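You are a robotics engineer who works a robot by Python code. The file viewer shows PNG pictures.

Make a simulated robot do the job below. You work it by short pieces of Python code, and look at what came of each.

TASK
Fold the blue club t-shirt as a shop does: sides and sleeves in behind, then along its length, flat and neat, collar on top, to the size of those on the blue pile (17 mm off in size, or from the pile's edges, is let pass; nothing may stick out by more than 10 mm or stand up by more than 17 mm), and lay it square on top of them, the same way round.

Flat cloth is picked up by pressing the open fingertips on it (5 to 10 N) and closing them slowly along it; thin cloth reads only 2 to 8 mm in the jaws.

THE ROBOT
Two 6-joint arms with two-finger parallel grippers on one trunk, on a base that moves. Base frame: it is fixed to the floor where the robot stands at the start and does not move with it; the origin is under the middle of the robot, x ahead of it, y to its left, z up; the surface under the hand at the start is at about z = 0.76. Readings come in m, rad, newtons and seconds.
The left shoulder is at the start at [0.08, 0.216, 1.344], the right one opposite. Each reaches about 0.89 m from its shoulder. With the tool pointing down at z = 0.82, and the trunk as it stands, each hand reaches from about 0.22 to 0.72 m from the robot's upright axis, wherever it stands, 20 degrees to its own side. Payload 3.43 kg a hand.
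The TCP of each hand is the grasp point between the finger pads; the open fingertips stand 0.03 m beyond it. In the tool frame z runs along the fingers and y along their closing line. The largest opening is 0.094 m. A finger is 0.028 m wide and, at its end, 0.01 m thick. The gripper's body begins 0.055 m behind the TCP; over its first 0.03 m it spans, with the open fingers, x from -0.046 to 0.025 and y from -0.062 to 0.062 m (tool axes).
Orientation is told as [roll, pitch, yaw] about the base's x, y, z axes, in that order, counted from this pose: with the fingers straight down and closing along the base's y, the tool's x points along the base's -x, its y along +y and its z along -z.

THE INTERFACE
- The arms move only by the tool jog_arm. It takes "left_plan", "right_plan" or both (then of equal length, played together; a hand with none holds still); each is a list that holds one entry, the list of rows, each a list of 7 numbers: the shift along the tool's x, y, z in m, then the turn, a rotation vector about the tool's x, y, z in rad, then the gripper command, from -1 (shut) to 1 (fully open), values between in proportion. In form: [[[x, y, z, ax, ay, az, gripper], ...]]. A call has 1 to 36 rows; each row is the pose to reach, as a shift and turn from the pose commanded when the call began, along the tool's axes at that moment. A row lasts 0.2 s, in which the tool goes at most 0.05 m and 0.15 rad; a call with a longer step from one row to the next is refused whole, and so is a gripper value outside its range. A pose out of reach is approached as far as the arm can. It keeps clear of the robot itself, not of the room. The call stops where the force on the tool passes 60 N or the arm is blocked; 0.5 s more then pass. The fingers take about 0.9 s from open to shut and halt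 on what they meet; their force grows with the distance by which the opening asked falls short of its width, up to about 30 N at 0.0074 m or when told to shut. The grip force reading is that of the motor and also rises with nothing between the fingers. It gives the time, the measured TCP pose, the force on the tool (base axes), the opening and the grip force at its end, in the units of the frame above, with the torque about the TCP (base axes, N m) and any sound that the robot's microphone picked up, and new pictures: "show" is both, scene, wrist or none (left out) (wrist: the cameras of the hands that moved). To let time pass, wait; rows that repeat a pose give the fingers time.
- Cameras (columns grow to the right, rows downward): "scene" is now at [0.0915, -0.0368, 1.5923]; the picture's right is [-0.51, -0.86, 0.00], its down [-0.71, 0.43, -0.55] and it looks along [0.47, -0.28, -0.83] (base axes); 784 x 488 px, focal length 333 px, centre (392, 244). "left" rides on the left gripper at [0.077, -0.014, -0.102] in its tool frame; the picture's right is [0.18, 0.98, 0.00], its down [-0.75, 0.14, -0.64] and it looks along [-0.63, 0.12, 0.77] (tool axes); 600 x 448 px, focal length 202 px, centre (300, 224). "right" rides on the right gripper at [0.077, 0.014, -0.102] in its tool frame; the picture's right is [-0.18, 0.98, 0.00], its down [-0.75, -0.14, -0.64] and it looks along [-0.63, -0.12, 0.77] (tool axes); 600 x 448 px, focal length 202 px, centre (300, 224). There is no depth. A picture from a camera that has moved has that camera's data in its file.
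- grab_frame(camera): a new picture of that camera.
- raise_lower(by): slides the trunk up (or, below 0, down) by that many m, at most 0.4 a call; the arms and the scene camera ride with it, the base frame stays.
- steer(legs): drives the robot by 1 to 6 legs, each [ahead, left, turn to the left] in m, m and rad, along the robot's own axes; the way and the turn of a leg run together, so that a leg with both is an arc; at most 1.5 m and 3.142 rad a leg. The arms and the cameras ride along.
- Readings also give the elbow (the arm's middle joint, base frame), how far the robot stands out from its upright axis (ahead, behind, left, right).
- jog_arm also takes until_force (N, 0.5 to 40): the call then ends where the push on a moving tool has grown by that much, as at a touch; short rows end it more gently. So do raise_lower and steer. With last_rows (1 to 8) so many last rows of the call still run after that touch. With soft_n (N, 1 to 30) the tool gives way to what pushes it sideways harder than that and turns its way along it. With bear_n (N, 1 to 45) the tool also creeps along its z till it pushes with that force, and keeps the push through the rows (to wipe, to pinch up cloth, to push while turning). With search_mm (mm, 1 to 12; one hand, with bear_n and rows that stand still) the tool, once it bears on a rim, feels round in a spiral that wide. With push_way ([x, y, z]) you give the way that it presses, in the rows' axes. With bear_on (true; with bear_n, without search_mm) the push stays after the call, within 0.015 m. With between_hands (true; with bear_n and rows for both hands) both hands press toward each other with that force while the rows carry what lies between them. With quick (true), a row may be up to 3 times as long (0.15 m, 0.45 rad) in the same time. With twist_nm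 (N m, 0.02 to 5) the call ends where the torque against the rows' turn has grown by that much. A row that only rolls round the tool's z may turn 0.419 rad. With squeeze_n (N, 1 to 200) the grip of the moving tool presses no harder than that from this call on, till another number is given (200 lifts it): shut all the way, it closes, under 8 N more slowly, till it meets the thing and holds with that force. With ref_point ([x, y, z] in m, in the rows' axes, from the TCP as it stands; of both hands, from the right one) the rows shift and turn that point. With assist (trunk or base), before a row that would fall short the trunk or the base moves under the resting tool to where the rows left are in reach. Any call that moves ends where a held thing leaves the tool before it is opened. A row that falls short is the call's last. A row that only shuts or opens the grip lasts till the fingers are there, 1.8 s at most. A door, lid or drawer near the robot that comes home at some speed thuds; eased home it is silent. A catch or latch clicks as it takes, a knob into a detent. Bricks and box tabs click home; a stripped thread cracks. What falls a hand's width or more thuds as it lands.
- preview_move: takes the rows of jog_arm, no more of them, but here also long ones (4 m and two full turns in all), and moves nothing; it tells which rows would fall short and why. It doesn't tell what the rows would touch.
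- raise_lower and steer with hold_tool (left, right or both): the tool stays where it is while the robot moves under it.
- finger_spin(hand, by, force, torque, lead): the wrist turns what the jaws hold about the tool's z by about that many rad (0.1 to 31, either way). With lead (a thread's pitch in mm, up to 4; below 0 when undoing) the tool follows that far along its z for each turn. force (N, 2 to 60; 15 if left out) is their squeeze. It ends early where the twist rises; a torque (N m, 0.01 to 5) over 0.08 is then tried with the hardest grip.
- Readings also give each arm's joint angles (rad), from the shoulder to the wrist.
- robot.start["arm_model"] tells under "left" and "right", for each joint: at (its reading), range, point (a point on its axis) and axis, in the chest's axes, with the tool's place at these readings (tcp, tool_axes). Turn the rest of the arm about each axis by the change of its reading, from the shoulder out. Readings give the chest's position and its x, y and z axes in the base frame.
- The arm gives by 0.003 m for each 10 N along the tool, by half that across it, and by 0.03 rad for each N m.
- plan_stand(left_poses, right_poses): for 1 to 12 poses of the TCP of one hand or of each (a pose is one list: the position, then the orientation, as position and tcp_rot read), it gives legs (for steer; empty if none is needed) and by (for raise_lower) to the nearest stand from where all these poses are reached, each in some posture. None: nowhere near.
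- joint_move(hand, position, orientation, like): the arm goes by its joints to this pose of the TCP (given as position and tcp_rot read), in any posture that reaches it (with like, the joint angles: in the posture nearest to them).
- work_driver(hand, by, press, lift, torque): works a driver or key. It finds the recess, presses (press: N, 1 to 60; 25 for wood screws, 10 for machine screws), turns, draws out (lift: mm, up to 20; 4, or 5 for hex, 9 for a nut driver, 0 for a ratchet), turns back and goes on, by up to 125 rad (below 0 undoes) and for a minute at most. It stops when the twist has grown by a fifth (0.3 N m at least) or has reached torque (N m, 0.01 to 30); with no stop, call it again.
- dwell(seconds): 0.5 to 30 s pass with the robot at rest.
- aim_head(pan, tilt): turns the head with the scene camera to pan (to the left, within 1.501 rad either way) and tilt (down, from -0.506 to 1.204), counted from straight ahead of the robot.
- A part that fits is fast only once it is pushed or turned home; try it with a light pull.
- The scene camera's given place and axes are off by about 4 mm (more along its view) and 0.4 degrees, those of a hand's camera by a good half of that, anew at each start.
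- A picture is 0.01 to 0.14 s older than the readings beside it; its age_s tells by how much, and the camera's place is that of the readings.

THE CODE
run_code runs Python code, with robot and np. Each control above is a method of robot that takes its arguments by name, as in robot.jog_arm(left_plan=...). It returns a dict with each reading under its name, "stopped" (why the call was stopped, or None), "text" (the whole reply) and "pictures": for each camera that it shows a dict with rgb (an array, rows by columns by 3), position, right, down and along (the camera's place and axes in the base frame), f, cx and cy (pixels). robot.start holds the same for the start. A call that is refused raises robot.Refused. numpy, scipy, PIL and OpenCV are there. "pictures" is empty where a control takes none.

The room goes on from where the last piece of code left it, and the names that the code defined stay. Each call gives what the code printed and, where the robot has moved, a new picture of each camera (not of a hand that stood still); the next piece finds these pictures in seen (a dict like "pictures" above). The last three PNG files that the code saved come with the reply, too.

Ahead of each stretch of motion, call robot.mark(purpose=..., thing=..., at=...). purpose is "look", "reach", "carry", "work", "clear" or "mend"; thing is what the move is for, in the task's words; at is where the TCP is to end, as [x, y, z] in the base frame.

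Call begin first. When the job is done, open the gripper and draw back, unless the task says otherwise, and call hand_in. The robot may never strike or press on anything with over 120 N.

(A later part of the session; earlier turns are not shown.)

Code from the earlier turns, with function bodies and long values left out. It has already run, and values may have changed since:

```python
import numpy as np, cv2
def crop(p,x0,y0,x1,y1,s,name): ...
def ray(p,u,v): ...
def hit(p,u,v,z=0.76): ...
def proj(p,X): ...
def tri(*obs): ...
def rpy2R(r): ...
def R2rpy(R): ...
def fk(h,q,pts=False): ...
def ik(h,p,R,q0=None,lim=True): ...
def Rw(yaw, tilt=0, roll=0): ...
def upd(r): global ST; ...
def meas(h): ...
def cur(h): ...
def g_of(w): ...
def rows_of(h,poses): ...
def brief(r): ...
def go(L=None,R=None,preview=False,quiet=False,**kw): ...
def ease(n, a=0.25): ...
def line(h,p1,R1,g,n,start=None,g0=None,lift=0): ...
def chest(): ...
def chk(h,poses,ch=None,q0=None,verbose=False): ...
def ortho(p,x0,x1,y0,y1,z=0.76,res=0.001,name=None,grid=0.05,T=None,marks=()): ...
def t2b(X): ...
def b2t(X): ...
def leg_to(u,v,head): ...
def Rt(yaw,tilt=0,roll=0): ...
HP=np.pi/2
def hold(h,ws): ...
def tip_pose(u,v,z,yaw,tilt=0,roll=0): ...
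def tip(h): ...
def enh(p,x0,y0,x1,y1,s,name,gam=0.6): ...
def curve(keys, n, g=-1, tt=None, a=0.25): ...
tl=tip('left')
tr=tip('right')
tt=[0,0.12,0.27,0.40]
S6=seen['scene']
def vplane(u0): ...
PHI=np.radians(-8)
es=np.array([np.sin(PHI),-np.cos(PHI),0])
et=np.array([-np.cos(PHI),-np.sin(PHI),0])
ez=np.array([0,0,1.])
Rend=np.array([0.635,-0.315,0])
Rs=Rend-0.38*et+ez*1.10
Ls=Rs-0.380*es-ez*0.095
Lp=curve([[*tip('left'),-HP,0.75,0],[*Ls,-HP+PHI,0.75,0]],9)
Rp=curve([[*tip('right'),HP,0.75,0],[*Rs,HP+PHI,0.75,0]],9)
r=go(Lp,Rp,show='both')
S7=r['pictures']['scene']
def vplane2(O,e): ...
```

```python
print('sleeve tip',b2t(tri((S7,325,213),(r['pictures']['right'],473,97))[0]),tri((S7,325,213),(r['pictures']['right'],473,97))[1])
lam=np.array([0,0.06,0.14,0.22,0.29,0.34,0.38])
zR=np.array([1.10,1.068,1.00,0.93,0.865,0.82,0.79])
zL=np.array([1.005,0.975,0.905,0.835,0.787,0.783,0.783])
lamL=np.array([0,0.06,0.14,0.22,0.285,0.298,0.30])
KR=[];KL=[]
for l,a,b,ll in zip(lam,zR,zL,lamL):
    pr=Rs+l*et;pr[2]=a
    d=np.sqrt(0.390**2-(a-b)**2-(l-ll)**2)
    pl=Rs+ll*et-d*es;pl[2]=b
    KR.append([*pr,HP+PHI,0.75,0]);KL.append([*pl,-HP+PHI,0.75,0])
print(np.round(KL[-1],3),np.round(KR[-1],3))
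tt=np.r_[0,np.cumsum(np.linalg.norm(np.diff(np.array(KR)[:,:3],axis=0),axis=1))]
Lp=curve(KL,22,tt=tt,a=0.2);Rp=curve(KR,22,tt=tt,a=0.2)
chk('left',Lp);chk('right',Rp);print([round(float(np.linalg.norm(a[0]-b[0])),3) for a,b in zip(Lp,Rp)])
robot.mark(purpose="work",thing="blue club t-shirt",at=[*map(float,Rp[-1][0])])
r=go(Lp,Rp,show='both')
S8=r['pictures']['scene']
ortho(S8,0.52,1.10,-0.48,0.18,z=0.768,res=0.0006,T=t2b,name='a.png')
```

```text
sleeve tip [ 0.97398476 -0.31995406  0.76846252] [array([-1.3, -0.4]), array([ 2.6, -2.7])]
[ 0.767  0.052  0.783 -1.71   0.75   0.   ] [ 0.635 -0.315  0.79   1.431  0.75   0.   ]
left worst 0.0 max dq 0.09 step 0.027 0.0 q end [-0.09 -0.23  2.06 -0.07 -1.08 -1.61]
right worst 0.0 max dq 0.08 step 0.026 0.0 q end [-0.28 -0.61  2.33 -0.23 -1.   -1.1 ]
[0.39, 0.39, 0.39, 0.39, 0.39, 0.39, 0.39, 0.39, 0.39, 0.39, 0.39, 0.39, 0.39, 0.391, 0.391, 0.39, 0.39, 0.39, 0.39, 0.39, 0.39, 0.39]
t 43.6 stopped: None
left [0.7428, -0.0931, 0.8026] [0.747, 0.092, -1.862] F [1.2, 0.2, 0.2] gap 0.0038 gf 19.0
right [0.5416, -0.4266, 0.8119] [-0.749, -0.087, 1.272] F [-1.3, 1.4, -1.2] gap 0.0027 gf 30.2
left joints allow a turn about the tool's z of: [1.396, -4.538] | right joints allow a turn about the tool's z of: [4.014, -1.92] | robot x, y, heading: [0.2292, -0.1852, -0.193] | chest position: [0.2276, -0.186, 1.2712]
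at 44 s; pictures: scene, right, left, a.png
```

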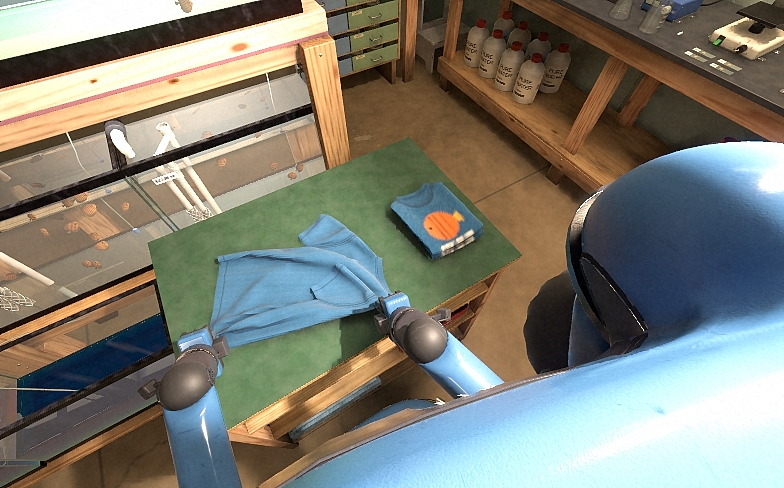

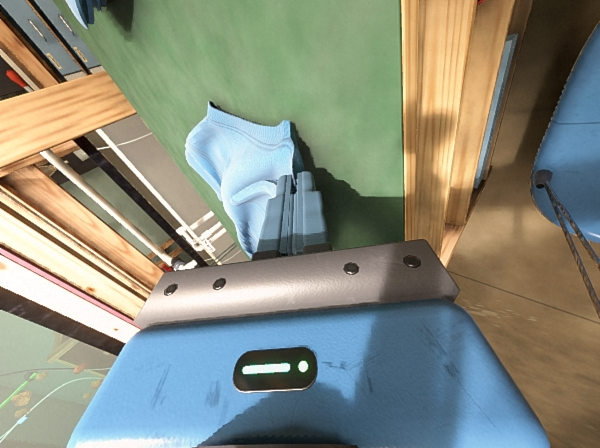

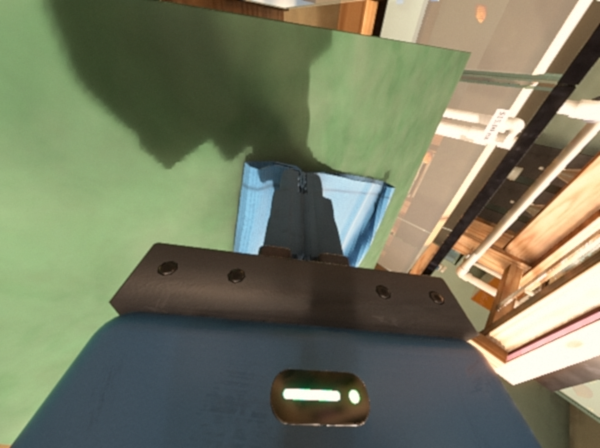

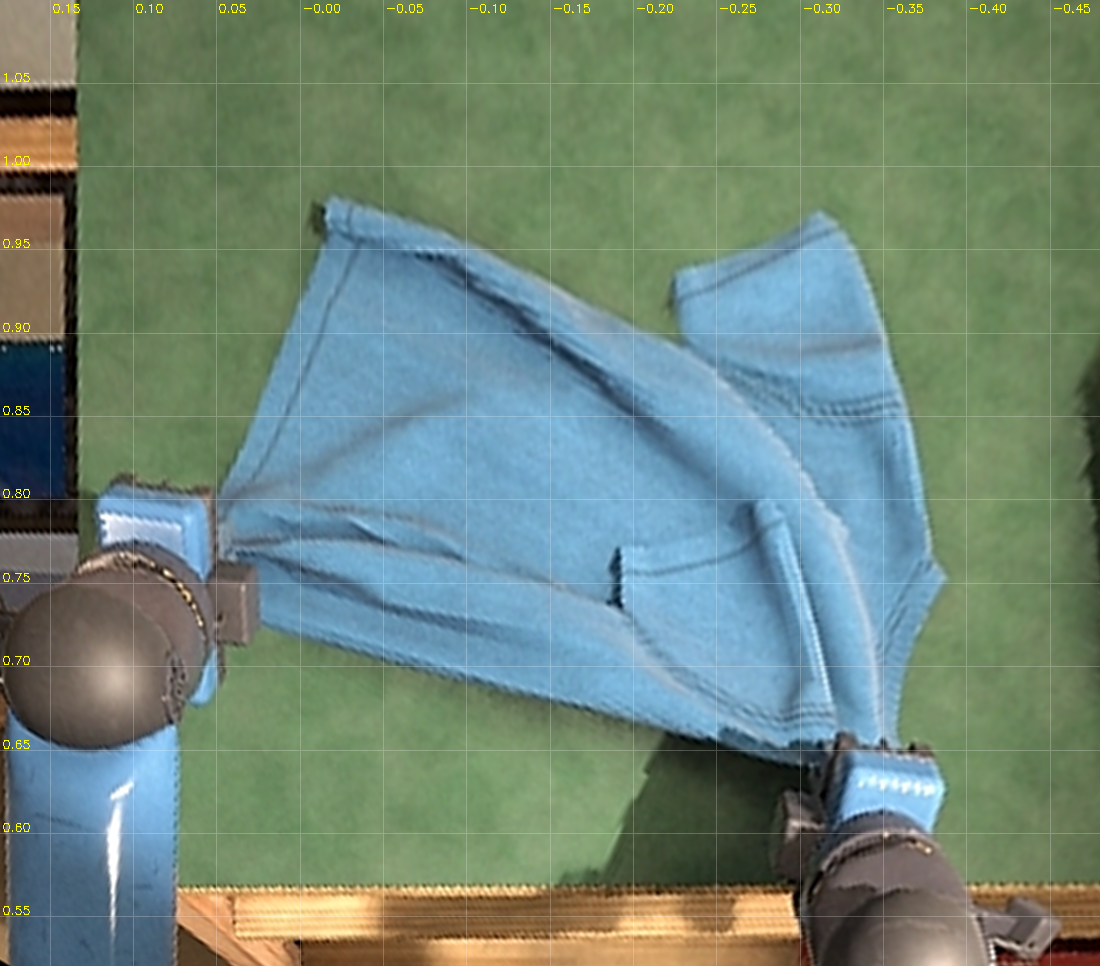

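```python
tl=tip('left');print(tl)
robot.mark(purpose="mend",thing="blue club t-shirt",at=[*map(float,tip_pose(0.745,0.055,0.82,-HP+PHI,0)[0])])
G26=g_of(0.026)
Lp=[(*tip_pose(tl[0],tl[1],0.786,-HP+PHI,0.72),G26)]*3+curve([[tl[0],tl[1],0.786,-HP+PHI,0.72,0],[0.742,0.057,0.812,-HP+PHI,0.5,0],[0.745,0.055,0.82,-HP+PHI,0.0,0]],8,g=[G26,G26,g_of(0.03)])
chk('left',Lp)
r=go(Lp,None,show='both')
L9=r['pictures']['left'];S9=r['pictures']['scene']
enh(L9,170,70,500,290,4,'a.png',0.8)
ortho(L9,0.66,1.0,-0.12,0.12,z=0.77,res=0.0004,T=t2b,name='b.png',grid=0.02)
```

```text
[0.76734885 0.05111462 0.78068117]
left 9 [ 0.739 -0.088  0.85 ] [-0.05  0.15  1.96 -0.   -2.01 -1.66] 0.0065
left 10 [ 0.742 -0.089  0.85 ] [-0.05  0.17  1.91 -0.   -2.01 -1.66] 0.0185
left worst 0.0185 max dq 0.18 step 0.013 0.159 q end [-0.05  0.17  1.91 -0.   -2.01 -1.66]
Traceback (most recent call last):
  File "code23", line 7, in <module>
    r=go(Lp,None,show='both')
  File "code5", line 31, in go
    r=upd(robot.jog_arm(**a,**kw))
          ~~~~~~~~~~~~~^^^^^^^^^^
Refused: row 10 steps farther than a row can; nothing moved
at 44 s; pictures: scene
```

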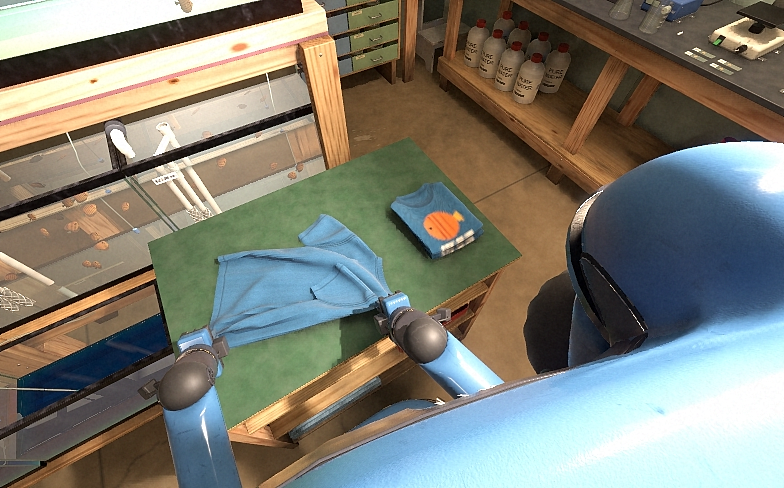

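```python
Lp=[(*tip_pose(tl[0],tl[1],0.786,-HP+PHI,0.72),G26)]*3+curve([[tl[0],tl[1],0.786,-HP+PHI,0.72,0],[0.745,0.057,0.81,-HP+PHI,0.5,0],[0.745,0.055,0.815,-HP+PHI,0.14,0]],8,g=[G26,G26,g_of(0.03)])
chk('left',Lp)
r=go(Lp,None,show='both')
L9=r['pictures']['left'];S9=r['pictures']['scene']
enh(L9,170,70,500,290,4,'a.png',0.8)
ortho(L9,0.66,1.0,-0.12,0.12,z=0.77,res=0.0004,T=t2b,name='b.png',grid=0.02)
```

```text
left worst 0.0 max dq 0.16 step 0.011 0.13 q end [-0.06  0.13  1.98 -0.01 -1.97 -1.66]
t 46.4 stopped: None
left [0.7378, -0.0881, 0.8429] [0.138, 0.016, -1.897] F [-0.7, 0.9, 1.5] gap 0.0289 gf 0.0
right [0.542, -0.4266, 0.8118] [-0.749, -0.087, 1.272] F [-2.4, 0.9, -1.4] gap 0.0027 gf 30.0
left joints allow a turn about the tool's z of: [1.222, -4.538] | robot x, y, heading: [0.2292, -0.1852, -0.193] | chest position: [0.2274, -0.1859, 1.2712]
at 46 s; pictures: scene, left, a.png, b.png
```

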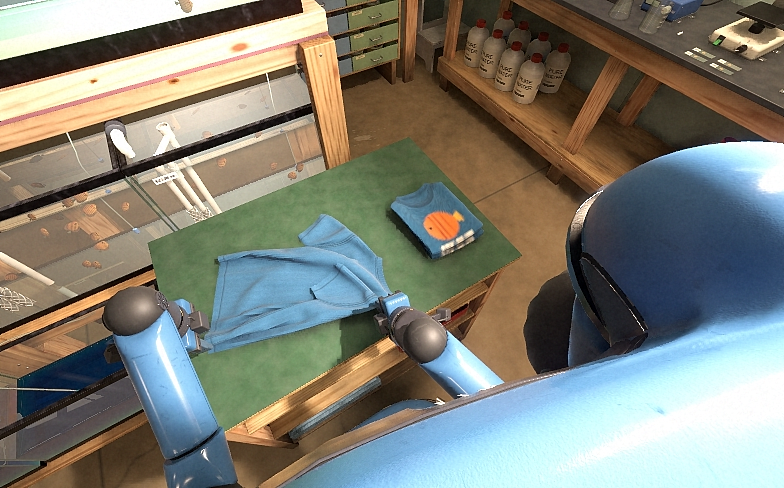

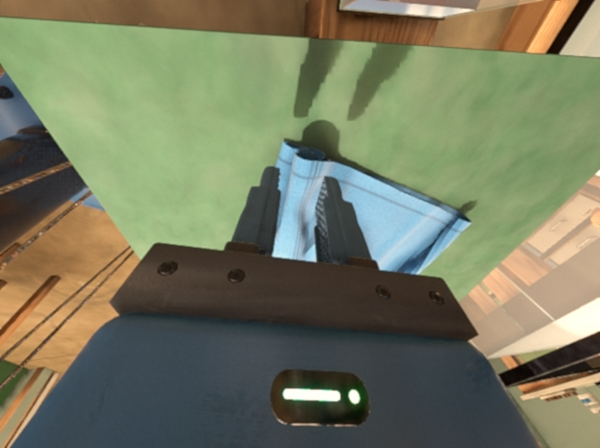

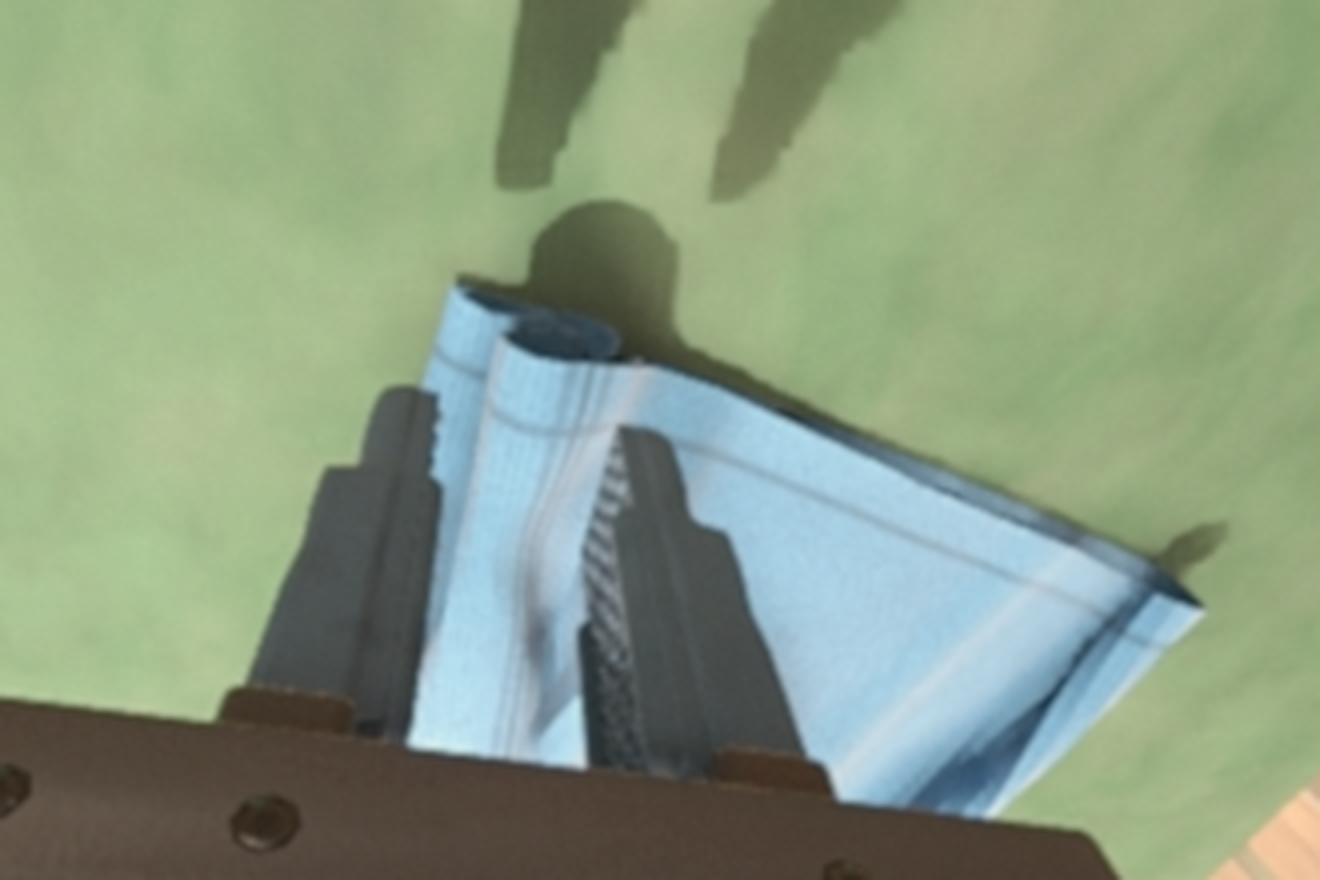

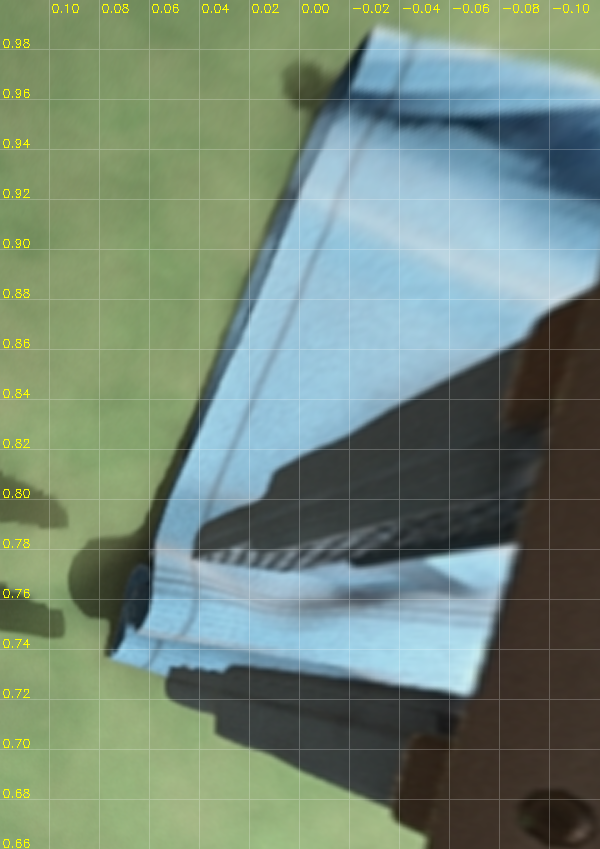

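```python
YL=-HP-0.25
robot.mark(purpose="mend",thing="blue club t-shirt",at=[*map(float,tip_pose(0.862,0.010,0.762,YL,0)[0])])
t0=tip('left')
Lp=curve([[*t0,-HP+PHI,0.14,0],[0.795,0.036,0.80,YL,0.05,0],[0.810,0.029,0.768,YL,0,0]],6,g=G26)
Lp+=[(*tip_pose(0.811,0.029,0.7618,YL,0),G26)]
Lp+=curve([[0.811,0.029,0.7618,YL,0,0],[0.862,0.011,0.7618,YL,0,0]],7,g=G26)
chk('left',Lp)
r=go(Lp,None,show='both')
L10=r['pictures']['left']
enh(L10,120,70,450,290,4,'a.png',0.8)
```

```text
left worst 0.0 max dq 0.1 step 0.021 0.054 q end [-0.12  0.51  1.25 -0.   -1.76 -1.7 ]
t 49.4 stopped: None
left [0.8469, -0.1543, 0.7927] [-0.003, 0.005, -2.014] F [-5.5, 4.0, 9.3] gap 0.0255 gf 0.1
right [0.5414, -0.4265, 0.8121] [-0.749, -0.087, 1.272] F [-1.7, 2.8, 0.0] gap 0.0027 gf 29.6
left joints allow a turn about the tool's z of: [1.222, -4.712] | robot x, y, heading: [0.2292, -0.1852, -0.193] | chest position: [0.2262, -0.1857, 1.2712]
at 49 s; pictures: scene, left, a.png
```

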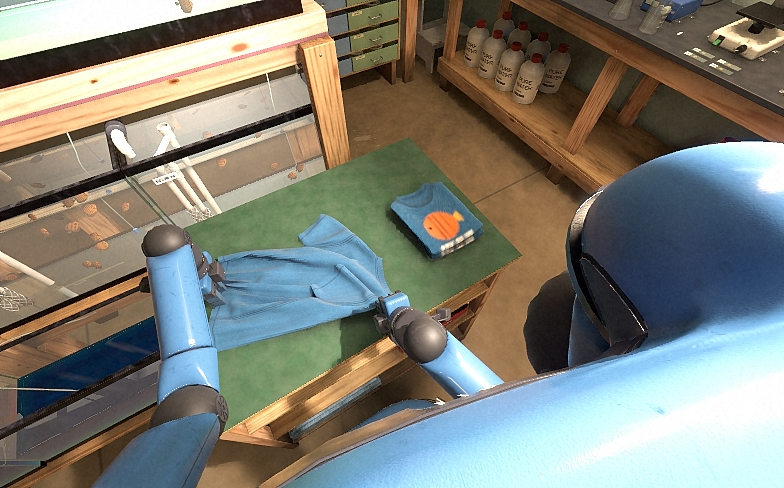

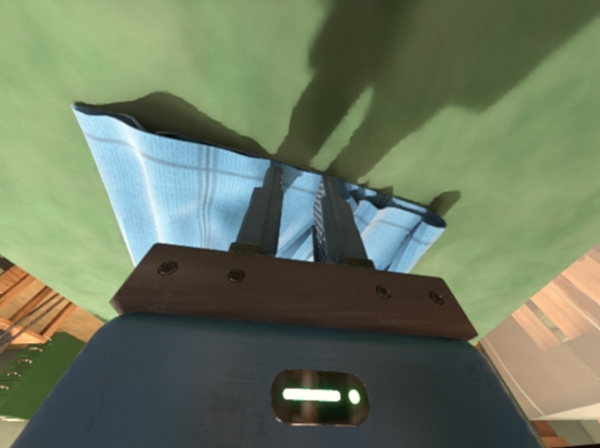

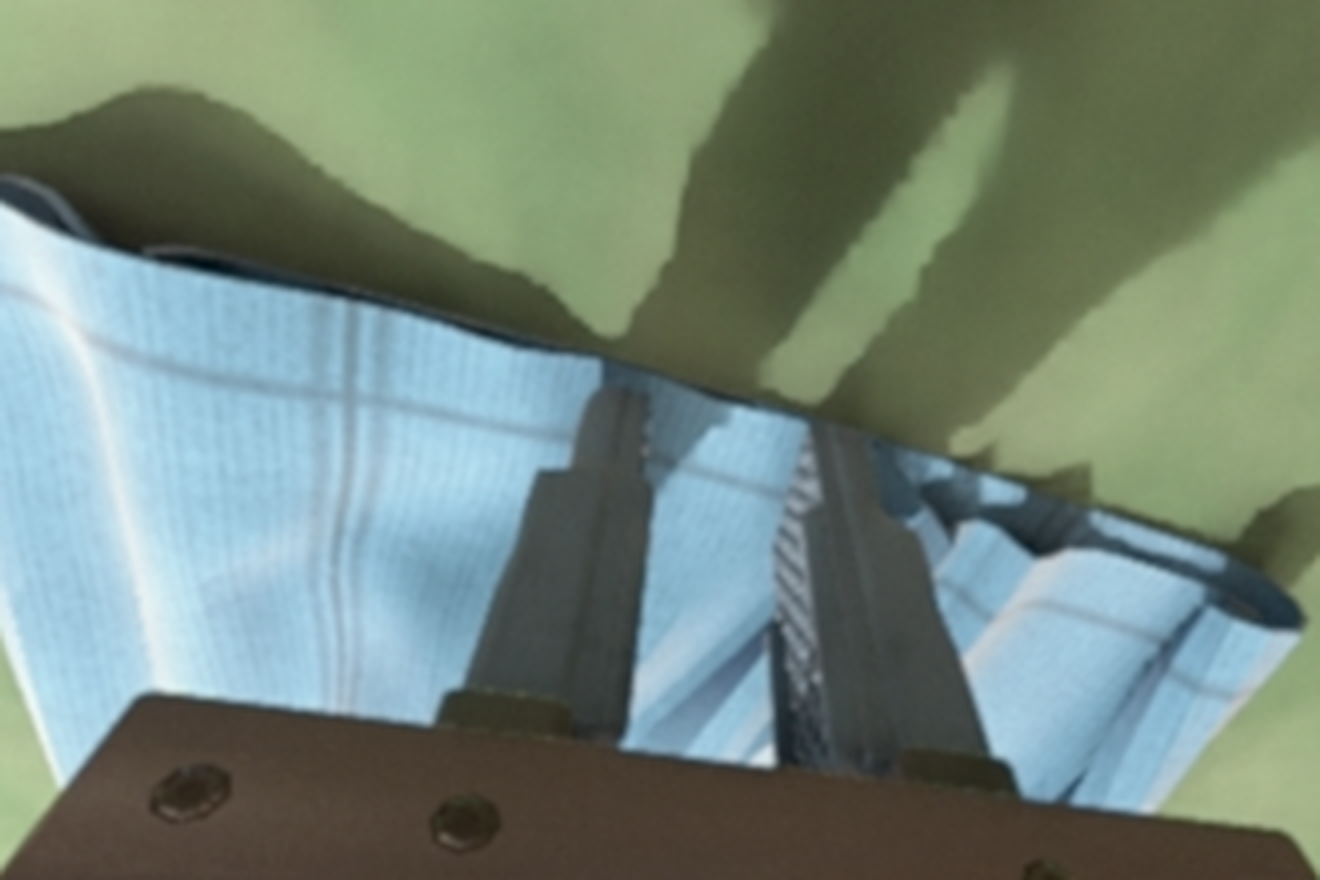

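```python
for z in (0.768,0.775,0.782):
    print(z,'seam',np.round(b2t(hit(L10,208,144.5,z)),4),np.round(b2t(hit(L10,207,170,z)),4),np.round(b2t(hit(L10,206,240,z)),4),'inner apex',np.round(b2t(hit(L10,156,133,z)),4))
enh(L10,60,85,290,200,6,'a.png',0.45)
S10=r['pictures']['scene']
ortho(S10,0.62,1.02,-0.2,0.14,z=0.772,res=0.0004,T=t2b,name='b.png',grid=0.02)
```

```text
0.768 seam [0.8069 0.0493 0.768 ] [0.8004 0.033  0.768 ] [ 0.7763 -0.0307  0.768 ] inner apex [0.7784 0.0579 0.768 ]
0.775 seam [0.8102 0.0514 0.775 ] [0.804 0.036 0.775] [ 0.7812 -0.0243  0.775 ] inner apex [0.7832 0.0595 0.775 ]
0.782 seam [0.8135 0.0535 0.782 ] [0.8076 0.0389 0.782 ] [ 0.7862 -0.0178  0.782 ] inner apex [0.788  0.0611 0.782 ]
at 49 s; pictures: a.png, b.png
```

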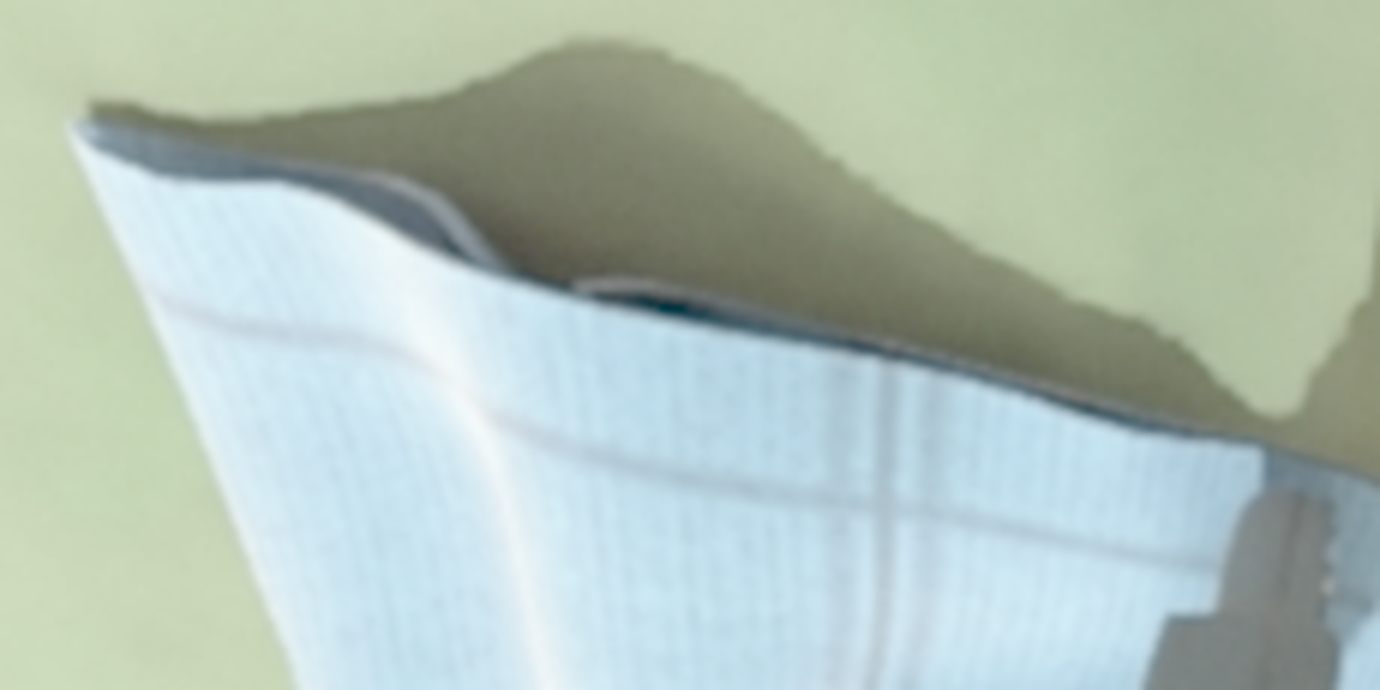

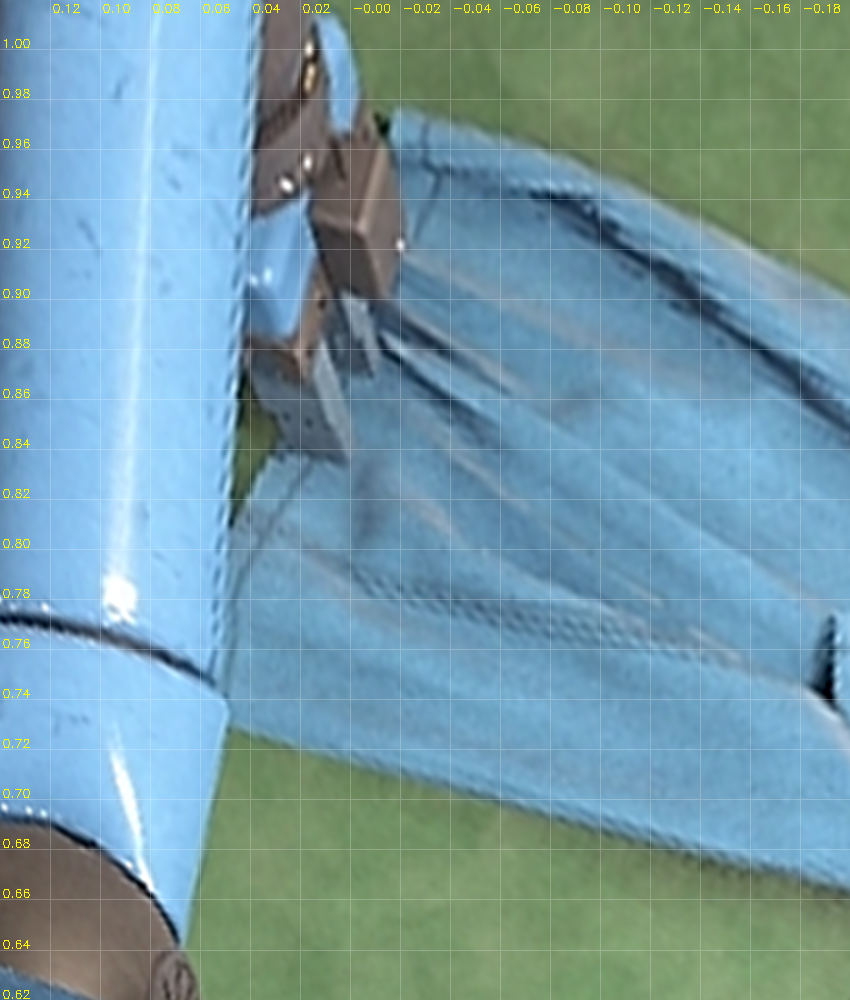

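```python
YL=-HP-0.30
robot.mark(purpose="mend",thing="blue club t-shirt",at=[*map(float,tip_pose(0.811,0.030,0.763,YL,0)[0])])
t0=tip('left')
Lp=curve([[*t0,-HP-0.25,0,0],[0.852,0.015,0.787,YL,0,0],[0.82,0.027,0.792,YL,0,0],[0.811,0.030,0.782,YL,0,0]],7,g=G26)
chk('left',Lp)
r=go(Lp,None,show='wrist')
L11=r['pictures']['left']
enh(L11,150,90,420,270,5,'a.png',0.7)
```

```text
left worst 0.0 max dq 0.07 step 0.016 0.027 q end [-0.1   0.36  1.54  0.   -1.91 -1.77]
t 51.2 stopped: None
left [0.8019, -0.1262, 0.8096] [0.0, -0.002, -2.063] F [-1.5, 1.0, -0.3] gap 0.0258 gf 0.0
right [0.5422, -0.4267, 0.8118] [-0.749, -0.087, 1.272] F [-0.7, 1.6, 0.8] gap 0.0027 gf 29.6
left joints allow a turn about the tool's z of: [1.222, -4.712] | robot x, y, heading: [0.2292, -0.1852, -0.193] | chest position: [0.2277, -0.186, 1.2712]
at 51 s; pictures: scene, left, a.png
```

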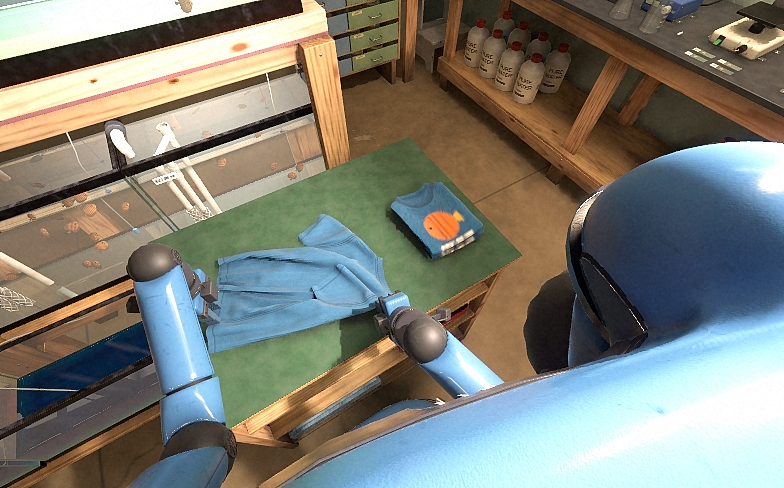

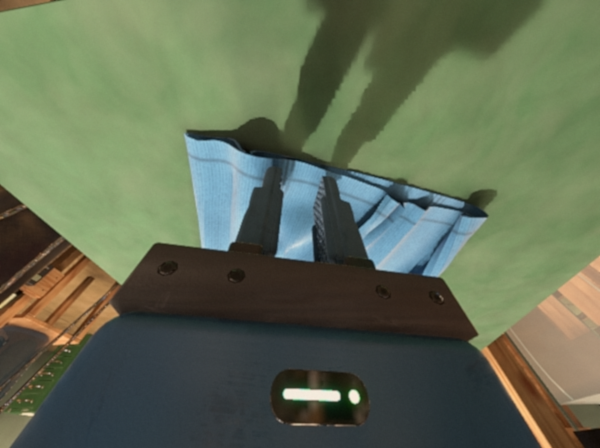

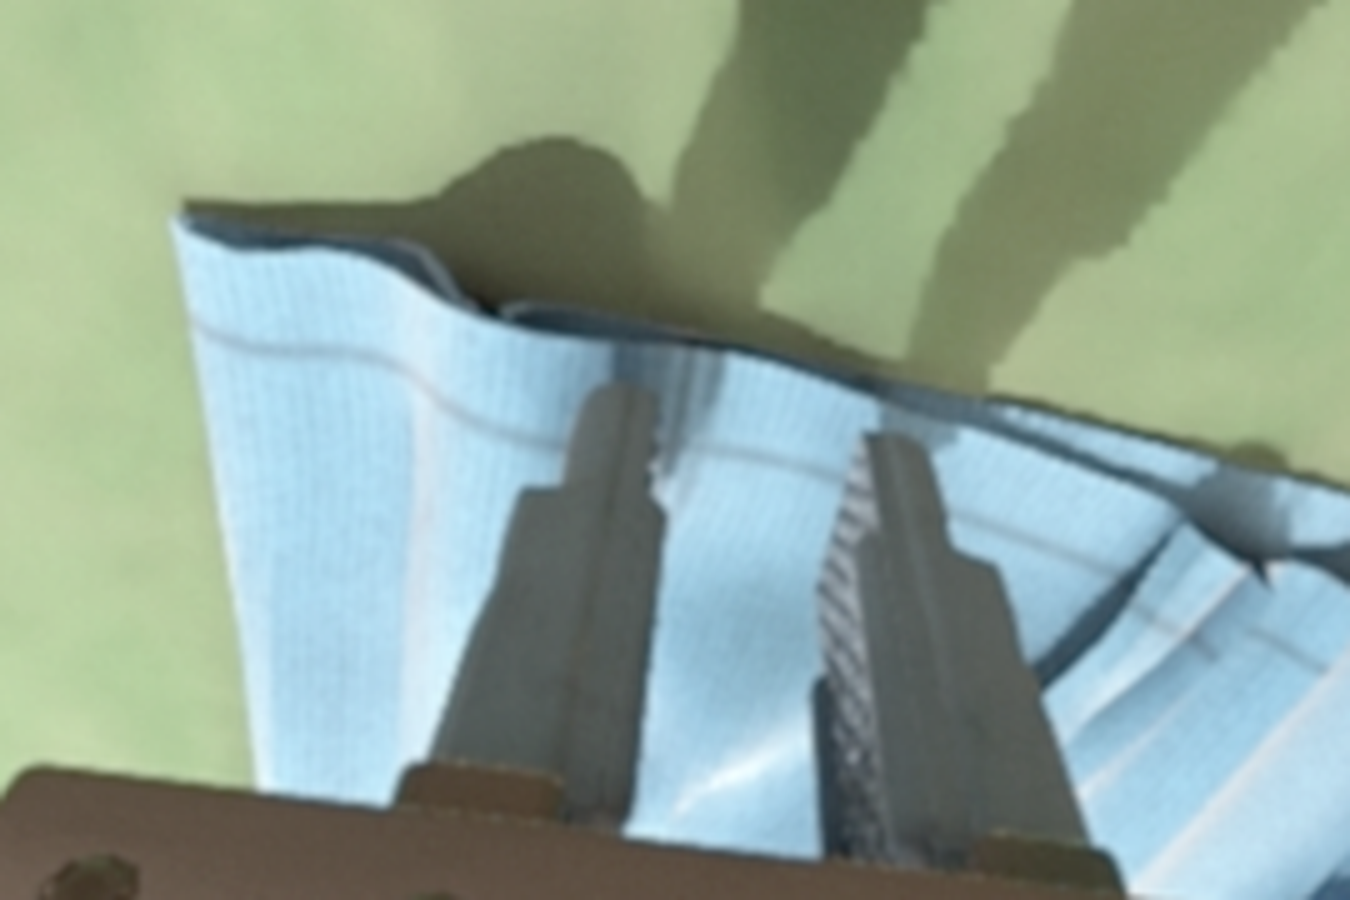

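```python
cdir=np.array([np.cos(-0.30),np.sin(-0.30),0])
C=np.array([0.811,0.030,0])-0.004*cdir
Lp=line('left',*tip_pose(C[0],C[1],0.768,YL,0),G26,3)
go(Lp,None,quiet=True)
r=go(hold('left',[0.026]*4),None,bear_n=7,show='wrist')
enh(r['pictures']['left'],190,100,420,270,5,'a.png',0.8)
def close_rows(h,w0,d,n=6,frac=0.5,extra=2):
    # close from w0 to 0 while the TCP shifts by frac*w0 along d (table axes), one row late
    p,R=cur(h);out=[]
    for i in range(1,n+extra+1):
        w=w0*max(0,1-i/n);s=np.clip((i-1)/n,0,1)
        out.append((p+t2b(d)*frac*w0*s,R,g_of(w)))
    return out
r=go(close_rows('left',0.026,-cdir),None,bear_n=7,show='wrist')
enh(r['pictures']['left'],190,100,420,270,5,'b.png',0.8)
```

```text
t 53.2 stopped: None
left [0.7984, -0.1243, 0.793] [0.0, 0.0, -2.063] F [-0.5, 1.3, 6.7] gap 0.0258 gf 0.1
right [0.5417, -0.4267, 0.8118] [-0.749, -0.087, 1.272] F [-0.5, 1.6, 0.8] gap 0.0027 gf 29.8
left joints allow a turn about the tool's z of: [1.222, -4.712] | robot x, y, heading: [0.2292, -0.1852, -0.193] | chest position: [0.2268, -0.1861, 1.2713]
t 55.4 stopped: None
left [0.7883, -0.1191, 0.7927] [0.012, 0.002, -2.063] F [3.8, -1.6, 7.7] gap 0.0027 gf 6.6
right [0.542, -0.4269, 0.8116] [-0.749, -0.087, 1.272] F [-0.6, 1.7, 0.8] gap 0.0027 gf 29.6
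left joints allow a turn about the tool's z of: [1.222, -4.712] | robot x, y, heading: [0.2292, -0.1852, -0.193] | chest position: [0.2273, -0.1864, 1.2712]
at 55 s; pictures: scene, left, a.png, b.png
```

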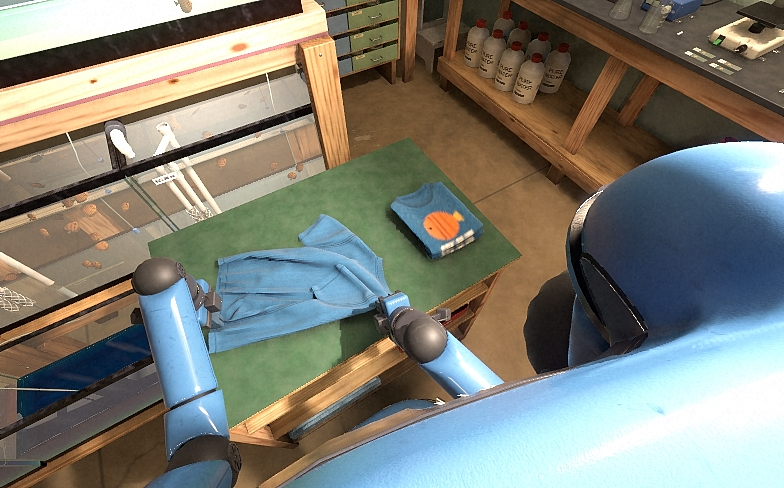

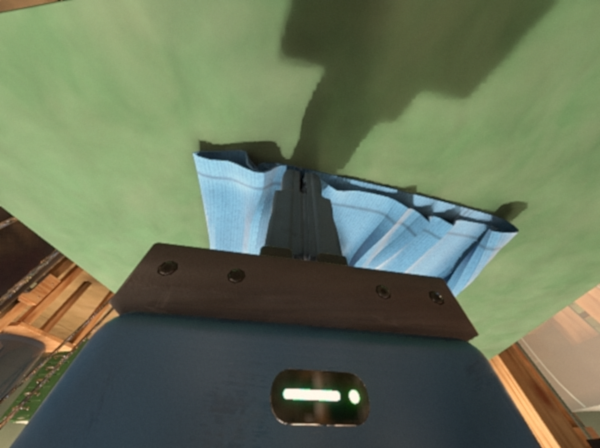

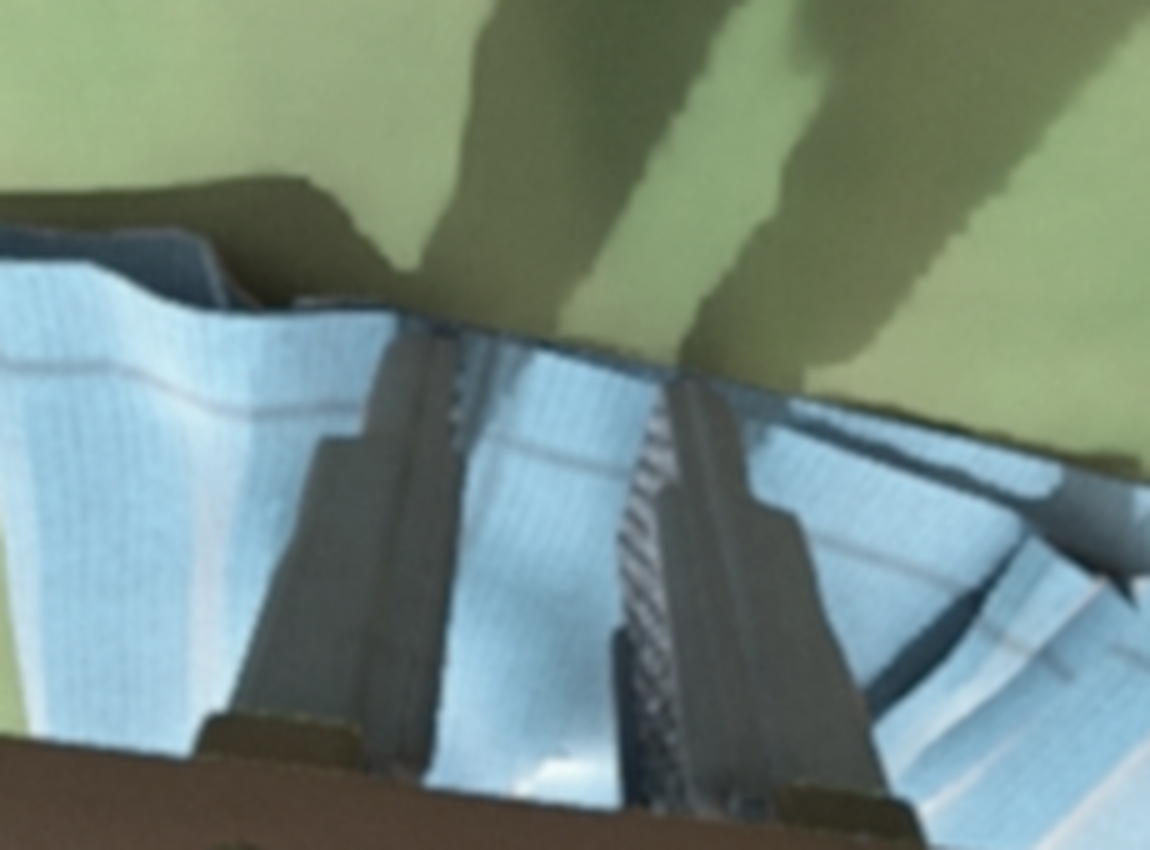

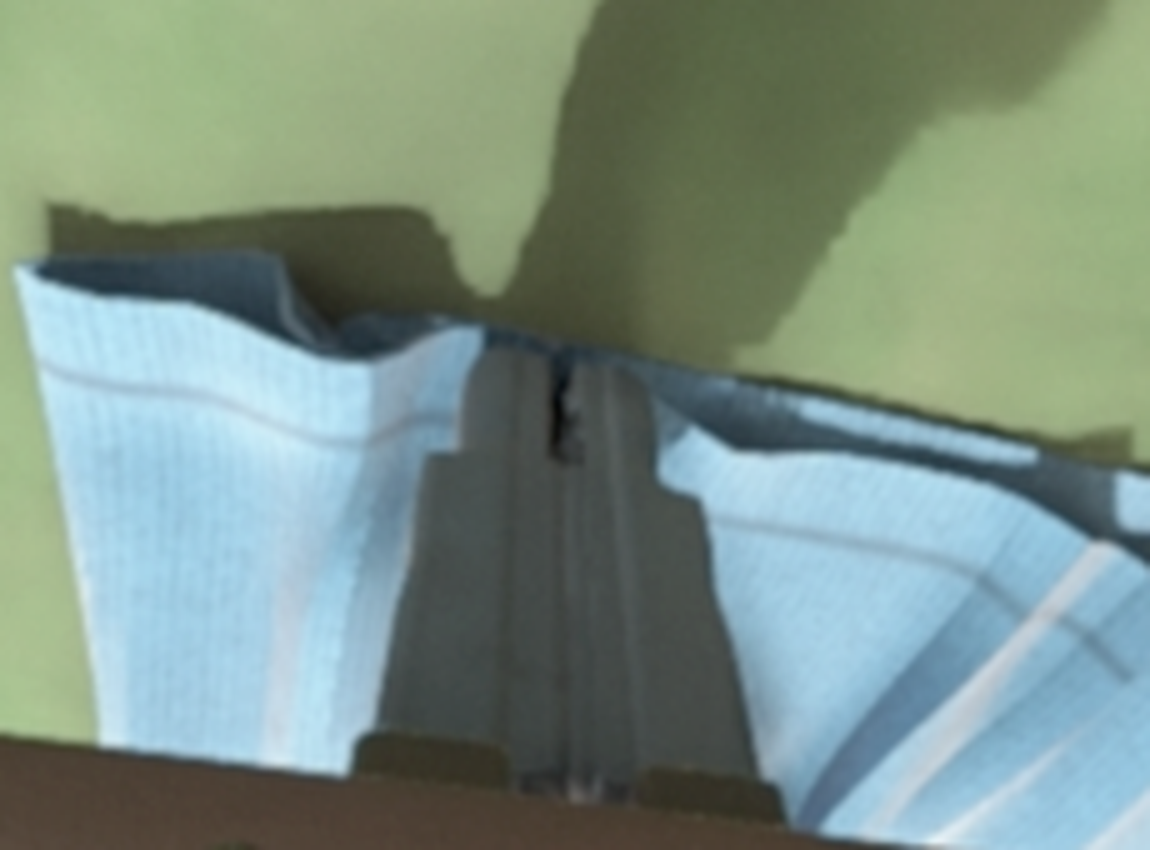

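```python
def fixd(Lp,Rp,d,ramp=4):
    # keep the distance between the fingertips at d by moving the left hand along the line between them
    out=[];d0=np.linalg.norm(tip('left')-tip('right'))
    for i,((pl,Rl,g),(pr,Rr,_)) in enumerate(zip(Lp,Rp)):
        a=pl+0.03*Rl[:,2];b=pr+0.03*Rr[:,2];e=(a-b)/np.linalg.norm(a-b)
        di=d0+(d-d0)*min(1,(i+1)/ramp)
        out.append((b+e*di-0.03*Rl[:,2],Rl,g))
    return out
print(tip('left'),tip('right'))
tt=[0,0.13,0.33,0.53]
Lp=curve([[*tip('left'),YL,0,0],[0.805,0.055,0.89,-HP-0.2,0.5,0],[0.905,0.04,1.065,-HP+PHI,0.75,0],[1.064,0.017,1.19,-HP+PHI,0.75,0]],24,tt=tt)
Rp=curve([[*tip('right'),HP+PHI,0.75,0],[0.70,-0.324,0.86,HP+PHI,0.75,0],[0.85,-0.345,1.0,HP+PHI,0.75,0],[1.01,-0.368,1.12,HP+PHI,0.75,0]],24,tt=tt)
Lp=fixd(Lp,Rp,0.394,8)
Lp=hold('left',[0])+Lp;Rp=hold('right',[0])+Rp
chk('left',Lp);chk('right',Rp)
robot.mark(purpose="mend",thing="blue club t-shirt",at=[*map(float,Rp[-1][0])])
r=go(Lp,Rp,show='both')
S12=r['pictures']['scene']
ortho(S12,0.72,1.22,-0.1,0.5,res=0.0006,T=vplane2(tip('right'),es),name='a.png')
```

```text
[0.79686937 0.03426166 0.76270222] [ 0.63433255 -0.31527475  0.78971199]
left worst 0.0 max dq 0.1 step 0.028 0.101 q end [-0.11  1.1   1.36 -0.07 -1.71 -1.64]
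right worst 0.0 max dq 0.1 step 0.029 0.0 q end [ 0.02  0.84  1.67  0.02 -1.76 -1.45]
t 60.7 stopped: None
left [1.0261, -0.1831, 1.2083] [0.745, 0.096, -1.866] F [0.2, 0.1, 0.0] gap 0.0027 gf 6.5
right [0.9001, -0.5501, 1.1418] [-0.747, -0.087, 1.272] F [-0.2, 0.8, -0.9] gap 0.0027 gf 29.7
left joints allow a turn about the tool's z of: [1.222, -4.538] | right joints allow a turn about the tool's z of: [4.363, -1.571] | robot x, y, heading: [0.2292, -0.1852, -0.193] | chest position: [0.228, -0.1861, 1.2712]
at 61 s; pictures: scene, right, left, a.png
```

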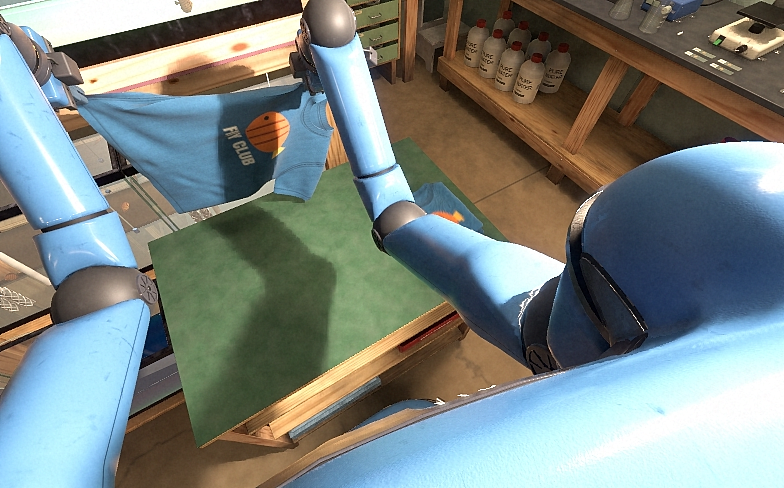

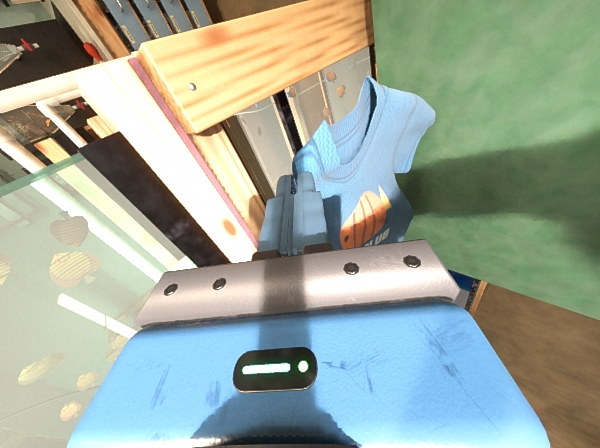

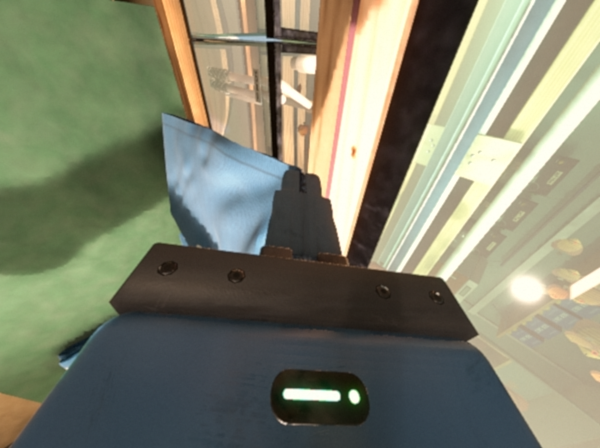

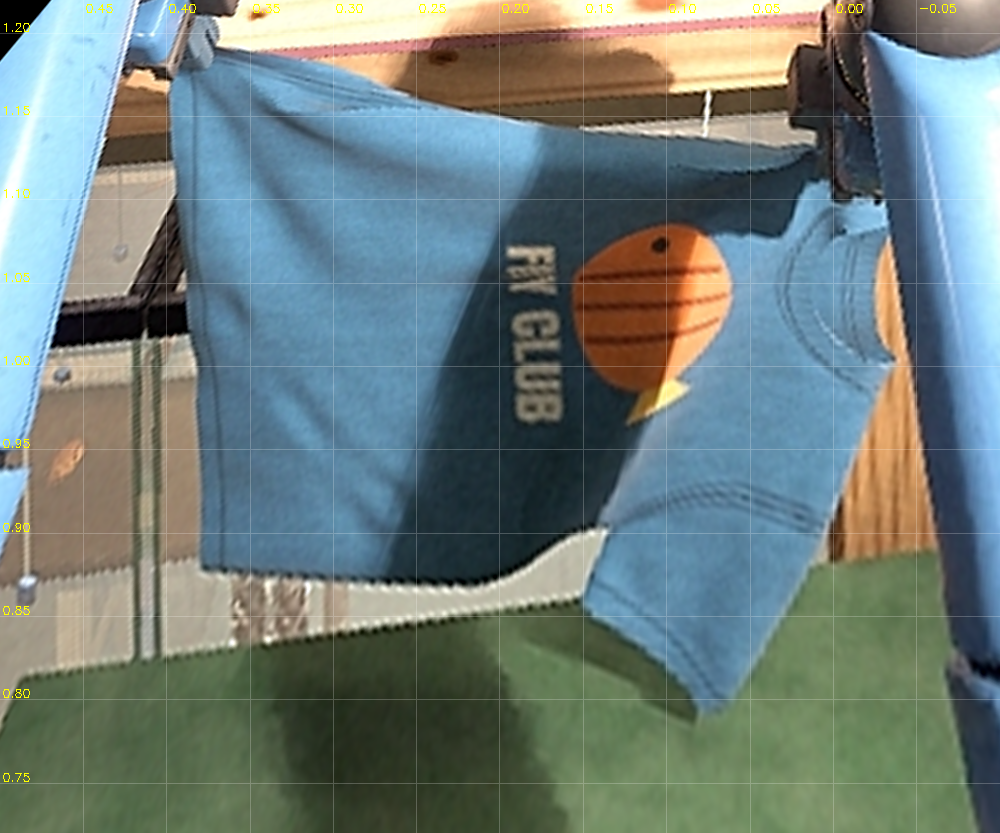

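```python
R0t=tip('right');L0t=tip('left')
lam=np.array([0,0.005,0.07,0.16,0.25,0.33,0.40])
zR=np.array([R0t[2],1.10,1.048,0.978,0.908,0.843,0.786])
dz=np.array([L0t[2]-R0t[2],0.085,0.088,0.088,0.085,0.065,0.02])
dl=np.array([0,0,0,0.0,0.012,0.045,0.075])
KR=[];KL=[]
for l,a,b,ll in zip(lam,zR,dz,dl):
    pr=R0t+l*et;pr[2]=a
    d=np.sqrt(0.395**2-b**2-ll**2)
    pl=pr+ll*et-d*es+b*ez
    KR.append([*pr,HP+PHI,0.75,0]);KL.append([*pl,-HP+PHI,0.75,0])
KL[0][:3]=L0t
print(np.round(KL[-1],3),np.round(KR[-1],3))
tt=np.r_[0,np.cumsum(np.linalg.norm(np.diff(np.array(KL)[:,:3],axis=0),axis=1))]
Lp=curve(KL,26,tt=tt,a=0.2);Rp=curve(KR,26,tt=tt,a=0.2)
chk('left',Lp);chk('right',Rp);print([round(float(np.linalg.norm(a[0]-b[0])),3) for a,b in zip(Lp,Rp)])
pv=go(Lp,Rp,preview=True)
if 'every row is in reach' in pv['text']:
    robot.mark(purpose="work",thing="blue club t-shirt",at=[*map(float,Rp[-1][0])])
    r=go(Lp,Rp,show='both')
    S13=r['pictures']['scene']
    ortho(S13,0.52,1.10,-0.48,0.18,z=0.768,res=0.0006,T=t2b,name='a.png')
```

```text
[ 0.593  0.082  0.806 -1.71   0.75   0.   ] [ 0.613 -0.312  0.786  1.431  0.75   0.   ]
left worst 0.0 max dq 0.11 step 0.028 0.0 q end [ 0.06 -0.77  2.43  0.05 -0.91 -1.78]
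right worst 0.0 max dq 0.08 step 0.028 0.0 q end [-0.36 -0.68  2.34 -0.29 -0.97 -0.99]
[0.395, 0.396, 0.397, 0.396, 0.395, 0.395, 0.395, 0.395, 0.395, 0.395, 0.395, 0.395, 0.395, 0.395, 0.395, 0.395, 0.395, 0.395, 0.395, 0.395, 0.395, 0.395, 0.395, 0.395, 0.395, 0.395]
every row is in reach
t 67.5 stopped: None
left [0.5756, -0.0286, 0.8243] [0.749, 0.096, -1.864] F [1.4, 0.0, 1.4] gap 0.0027 gf 6.8
right [0.5214, -0.4198, 0.8075] [-0.749, -0.087, 1.272] F [-1.5, 2.0, 1.9] gap 0.0027 gf 29.3
left joints allow a turn about the tool's z of: [1.222, -4.712] | right joints allow a turn about the tool's z of: [4.014, -1.92] | robot x, y, heading: [0.2292, -0.1852, -0.193] | chest position: [0.2275, -0.186, 1.2712]
at 67 s; pictures: scene, right, left, a.png
```

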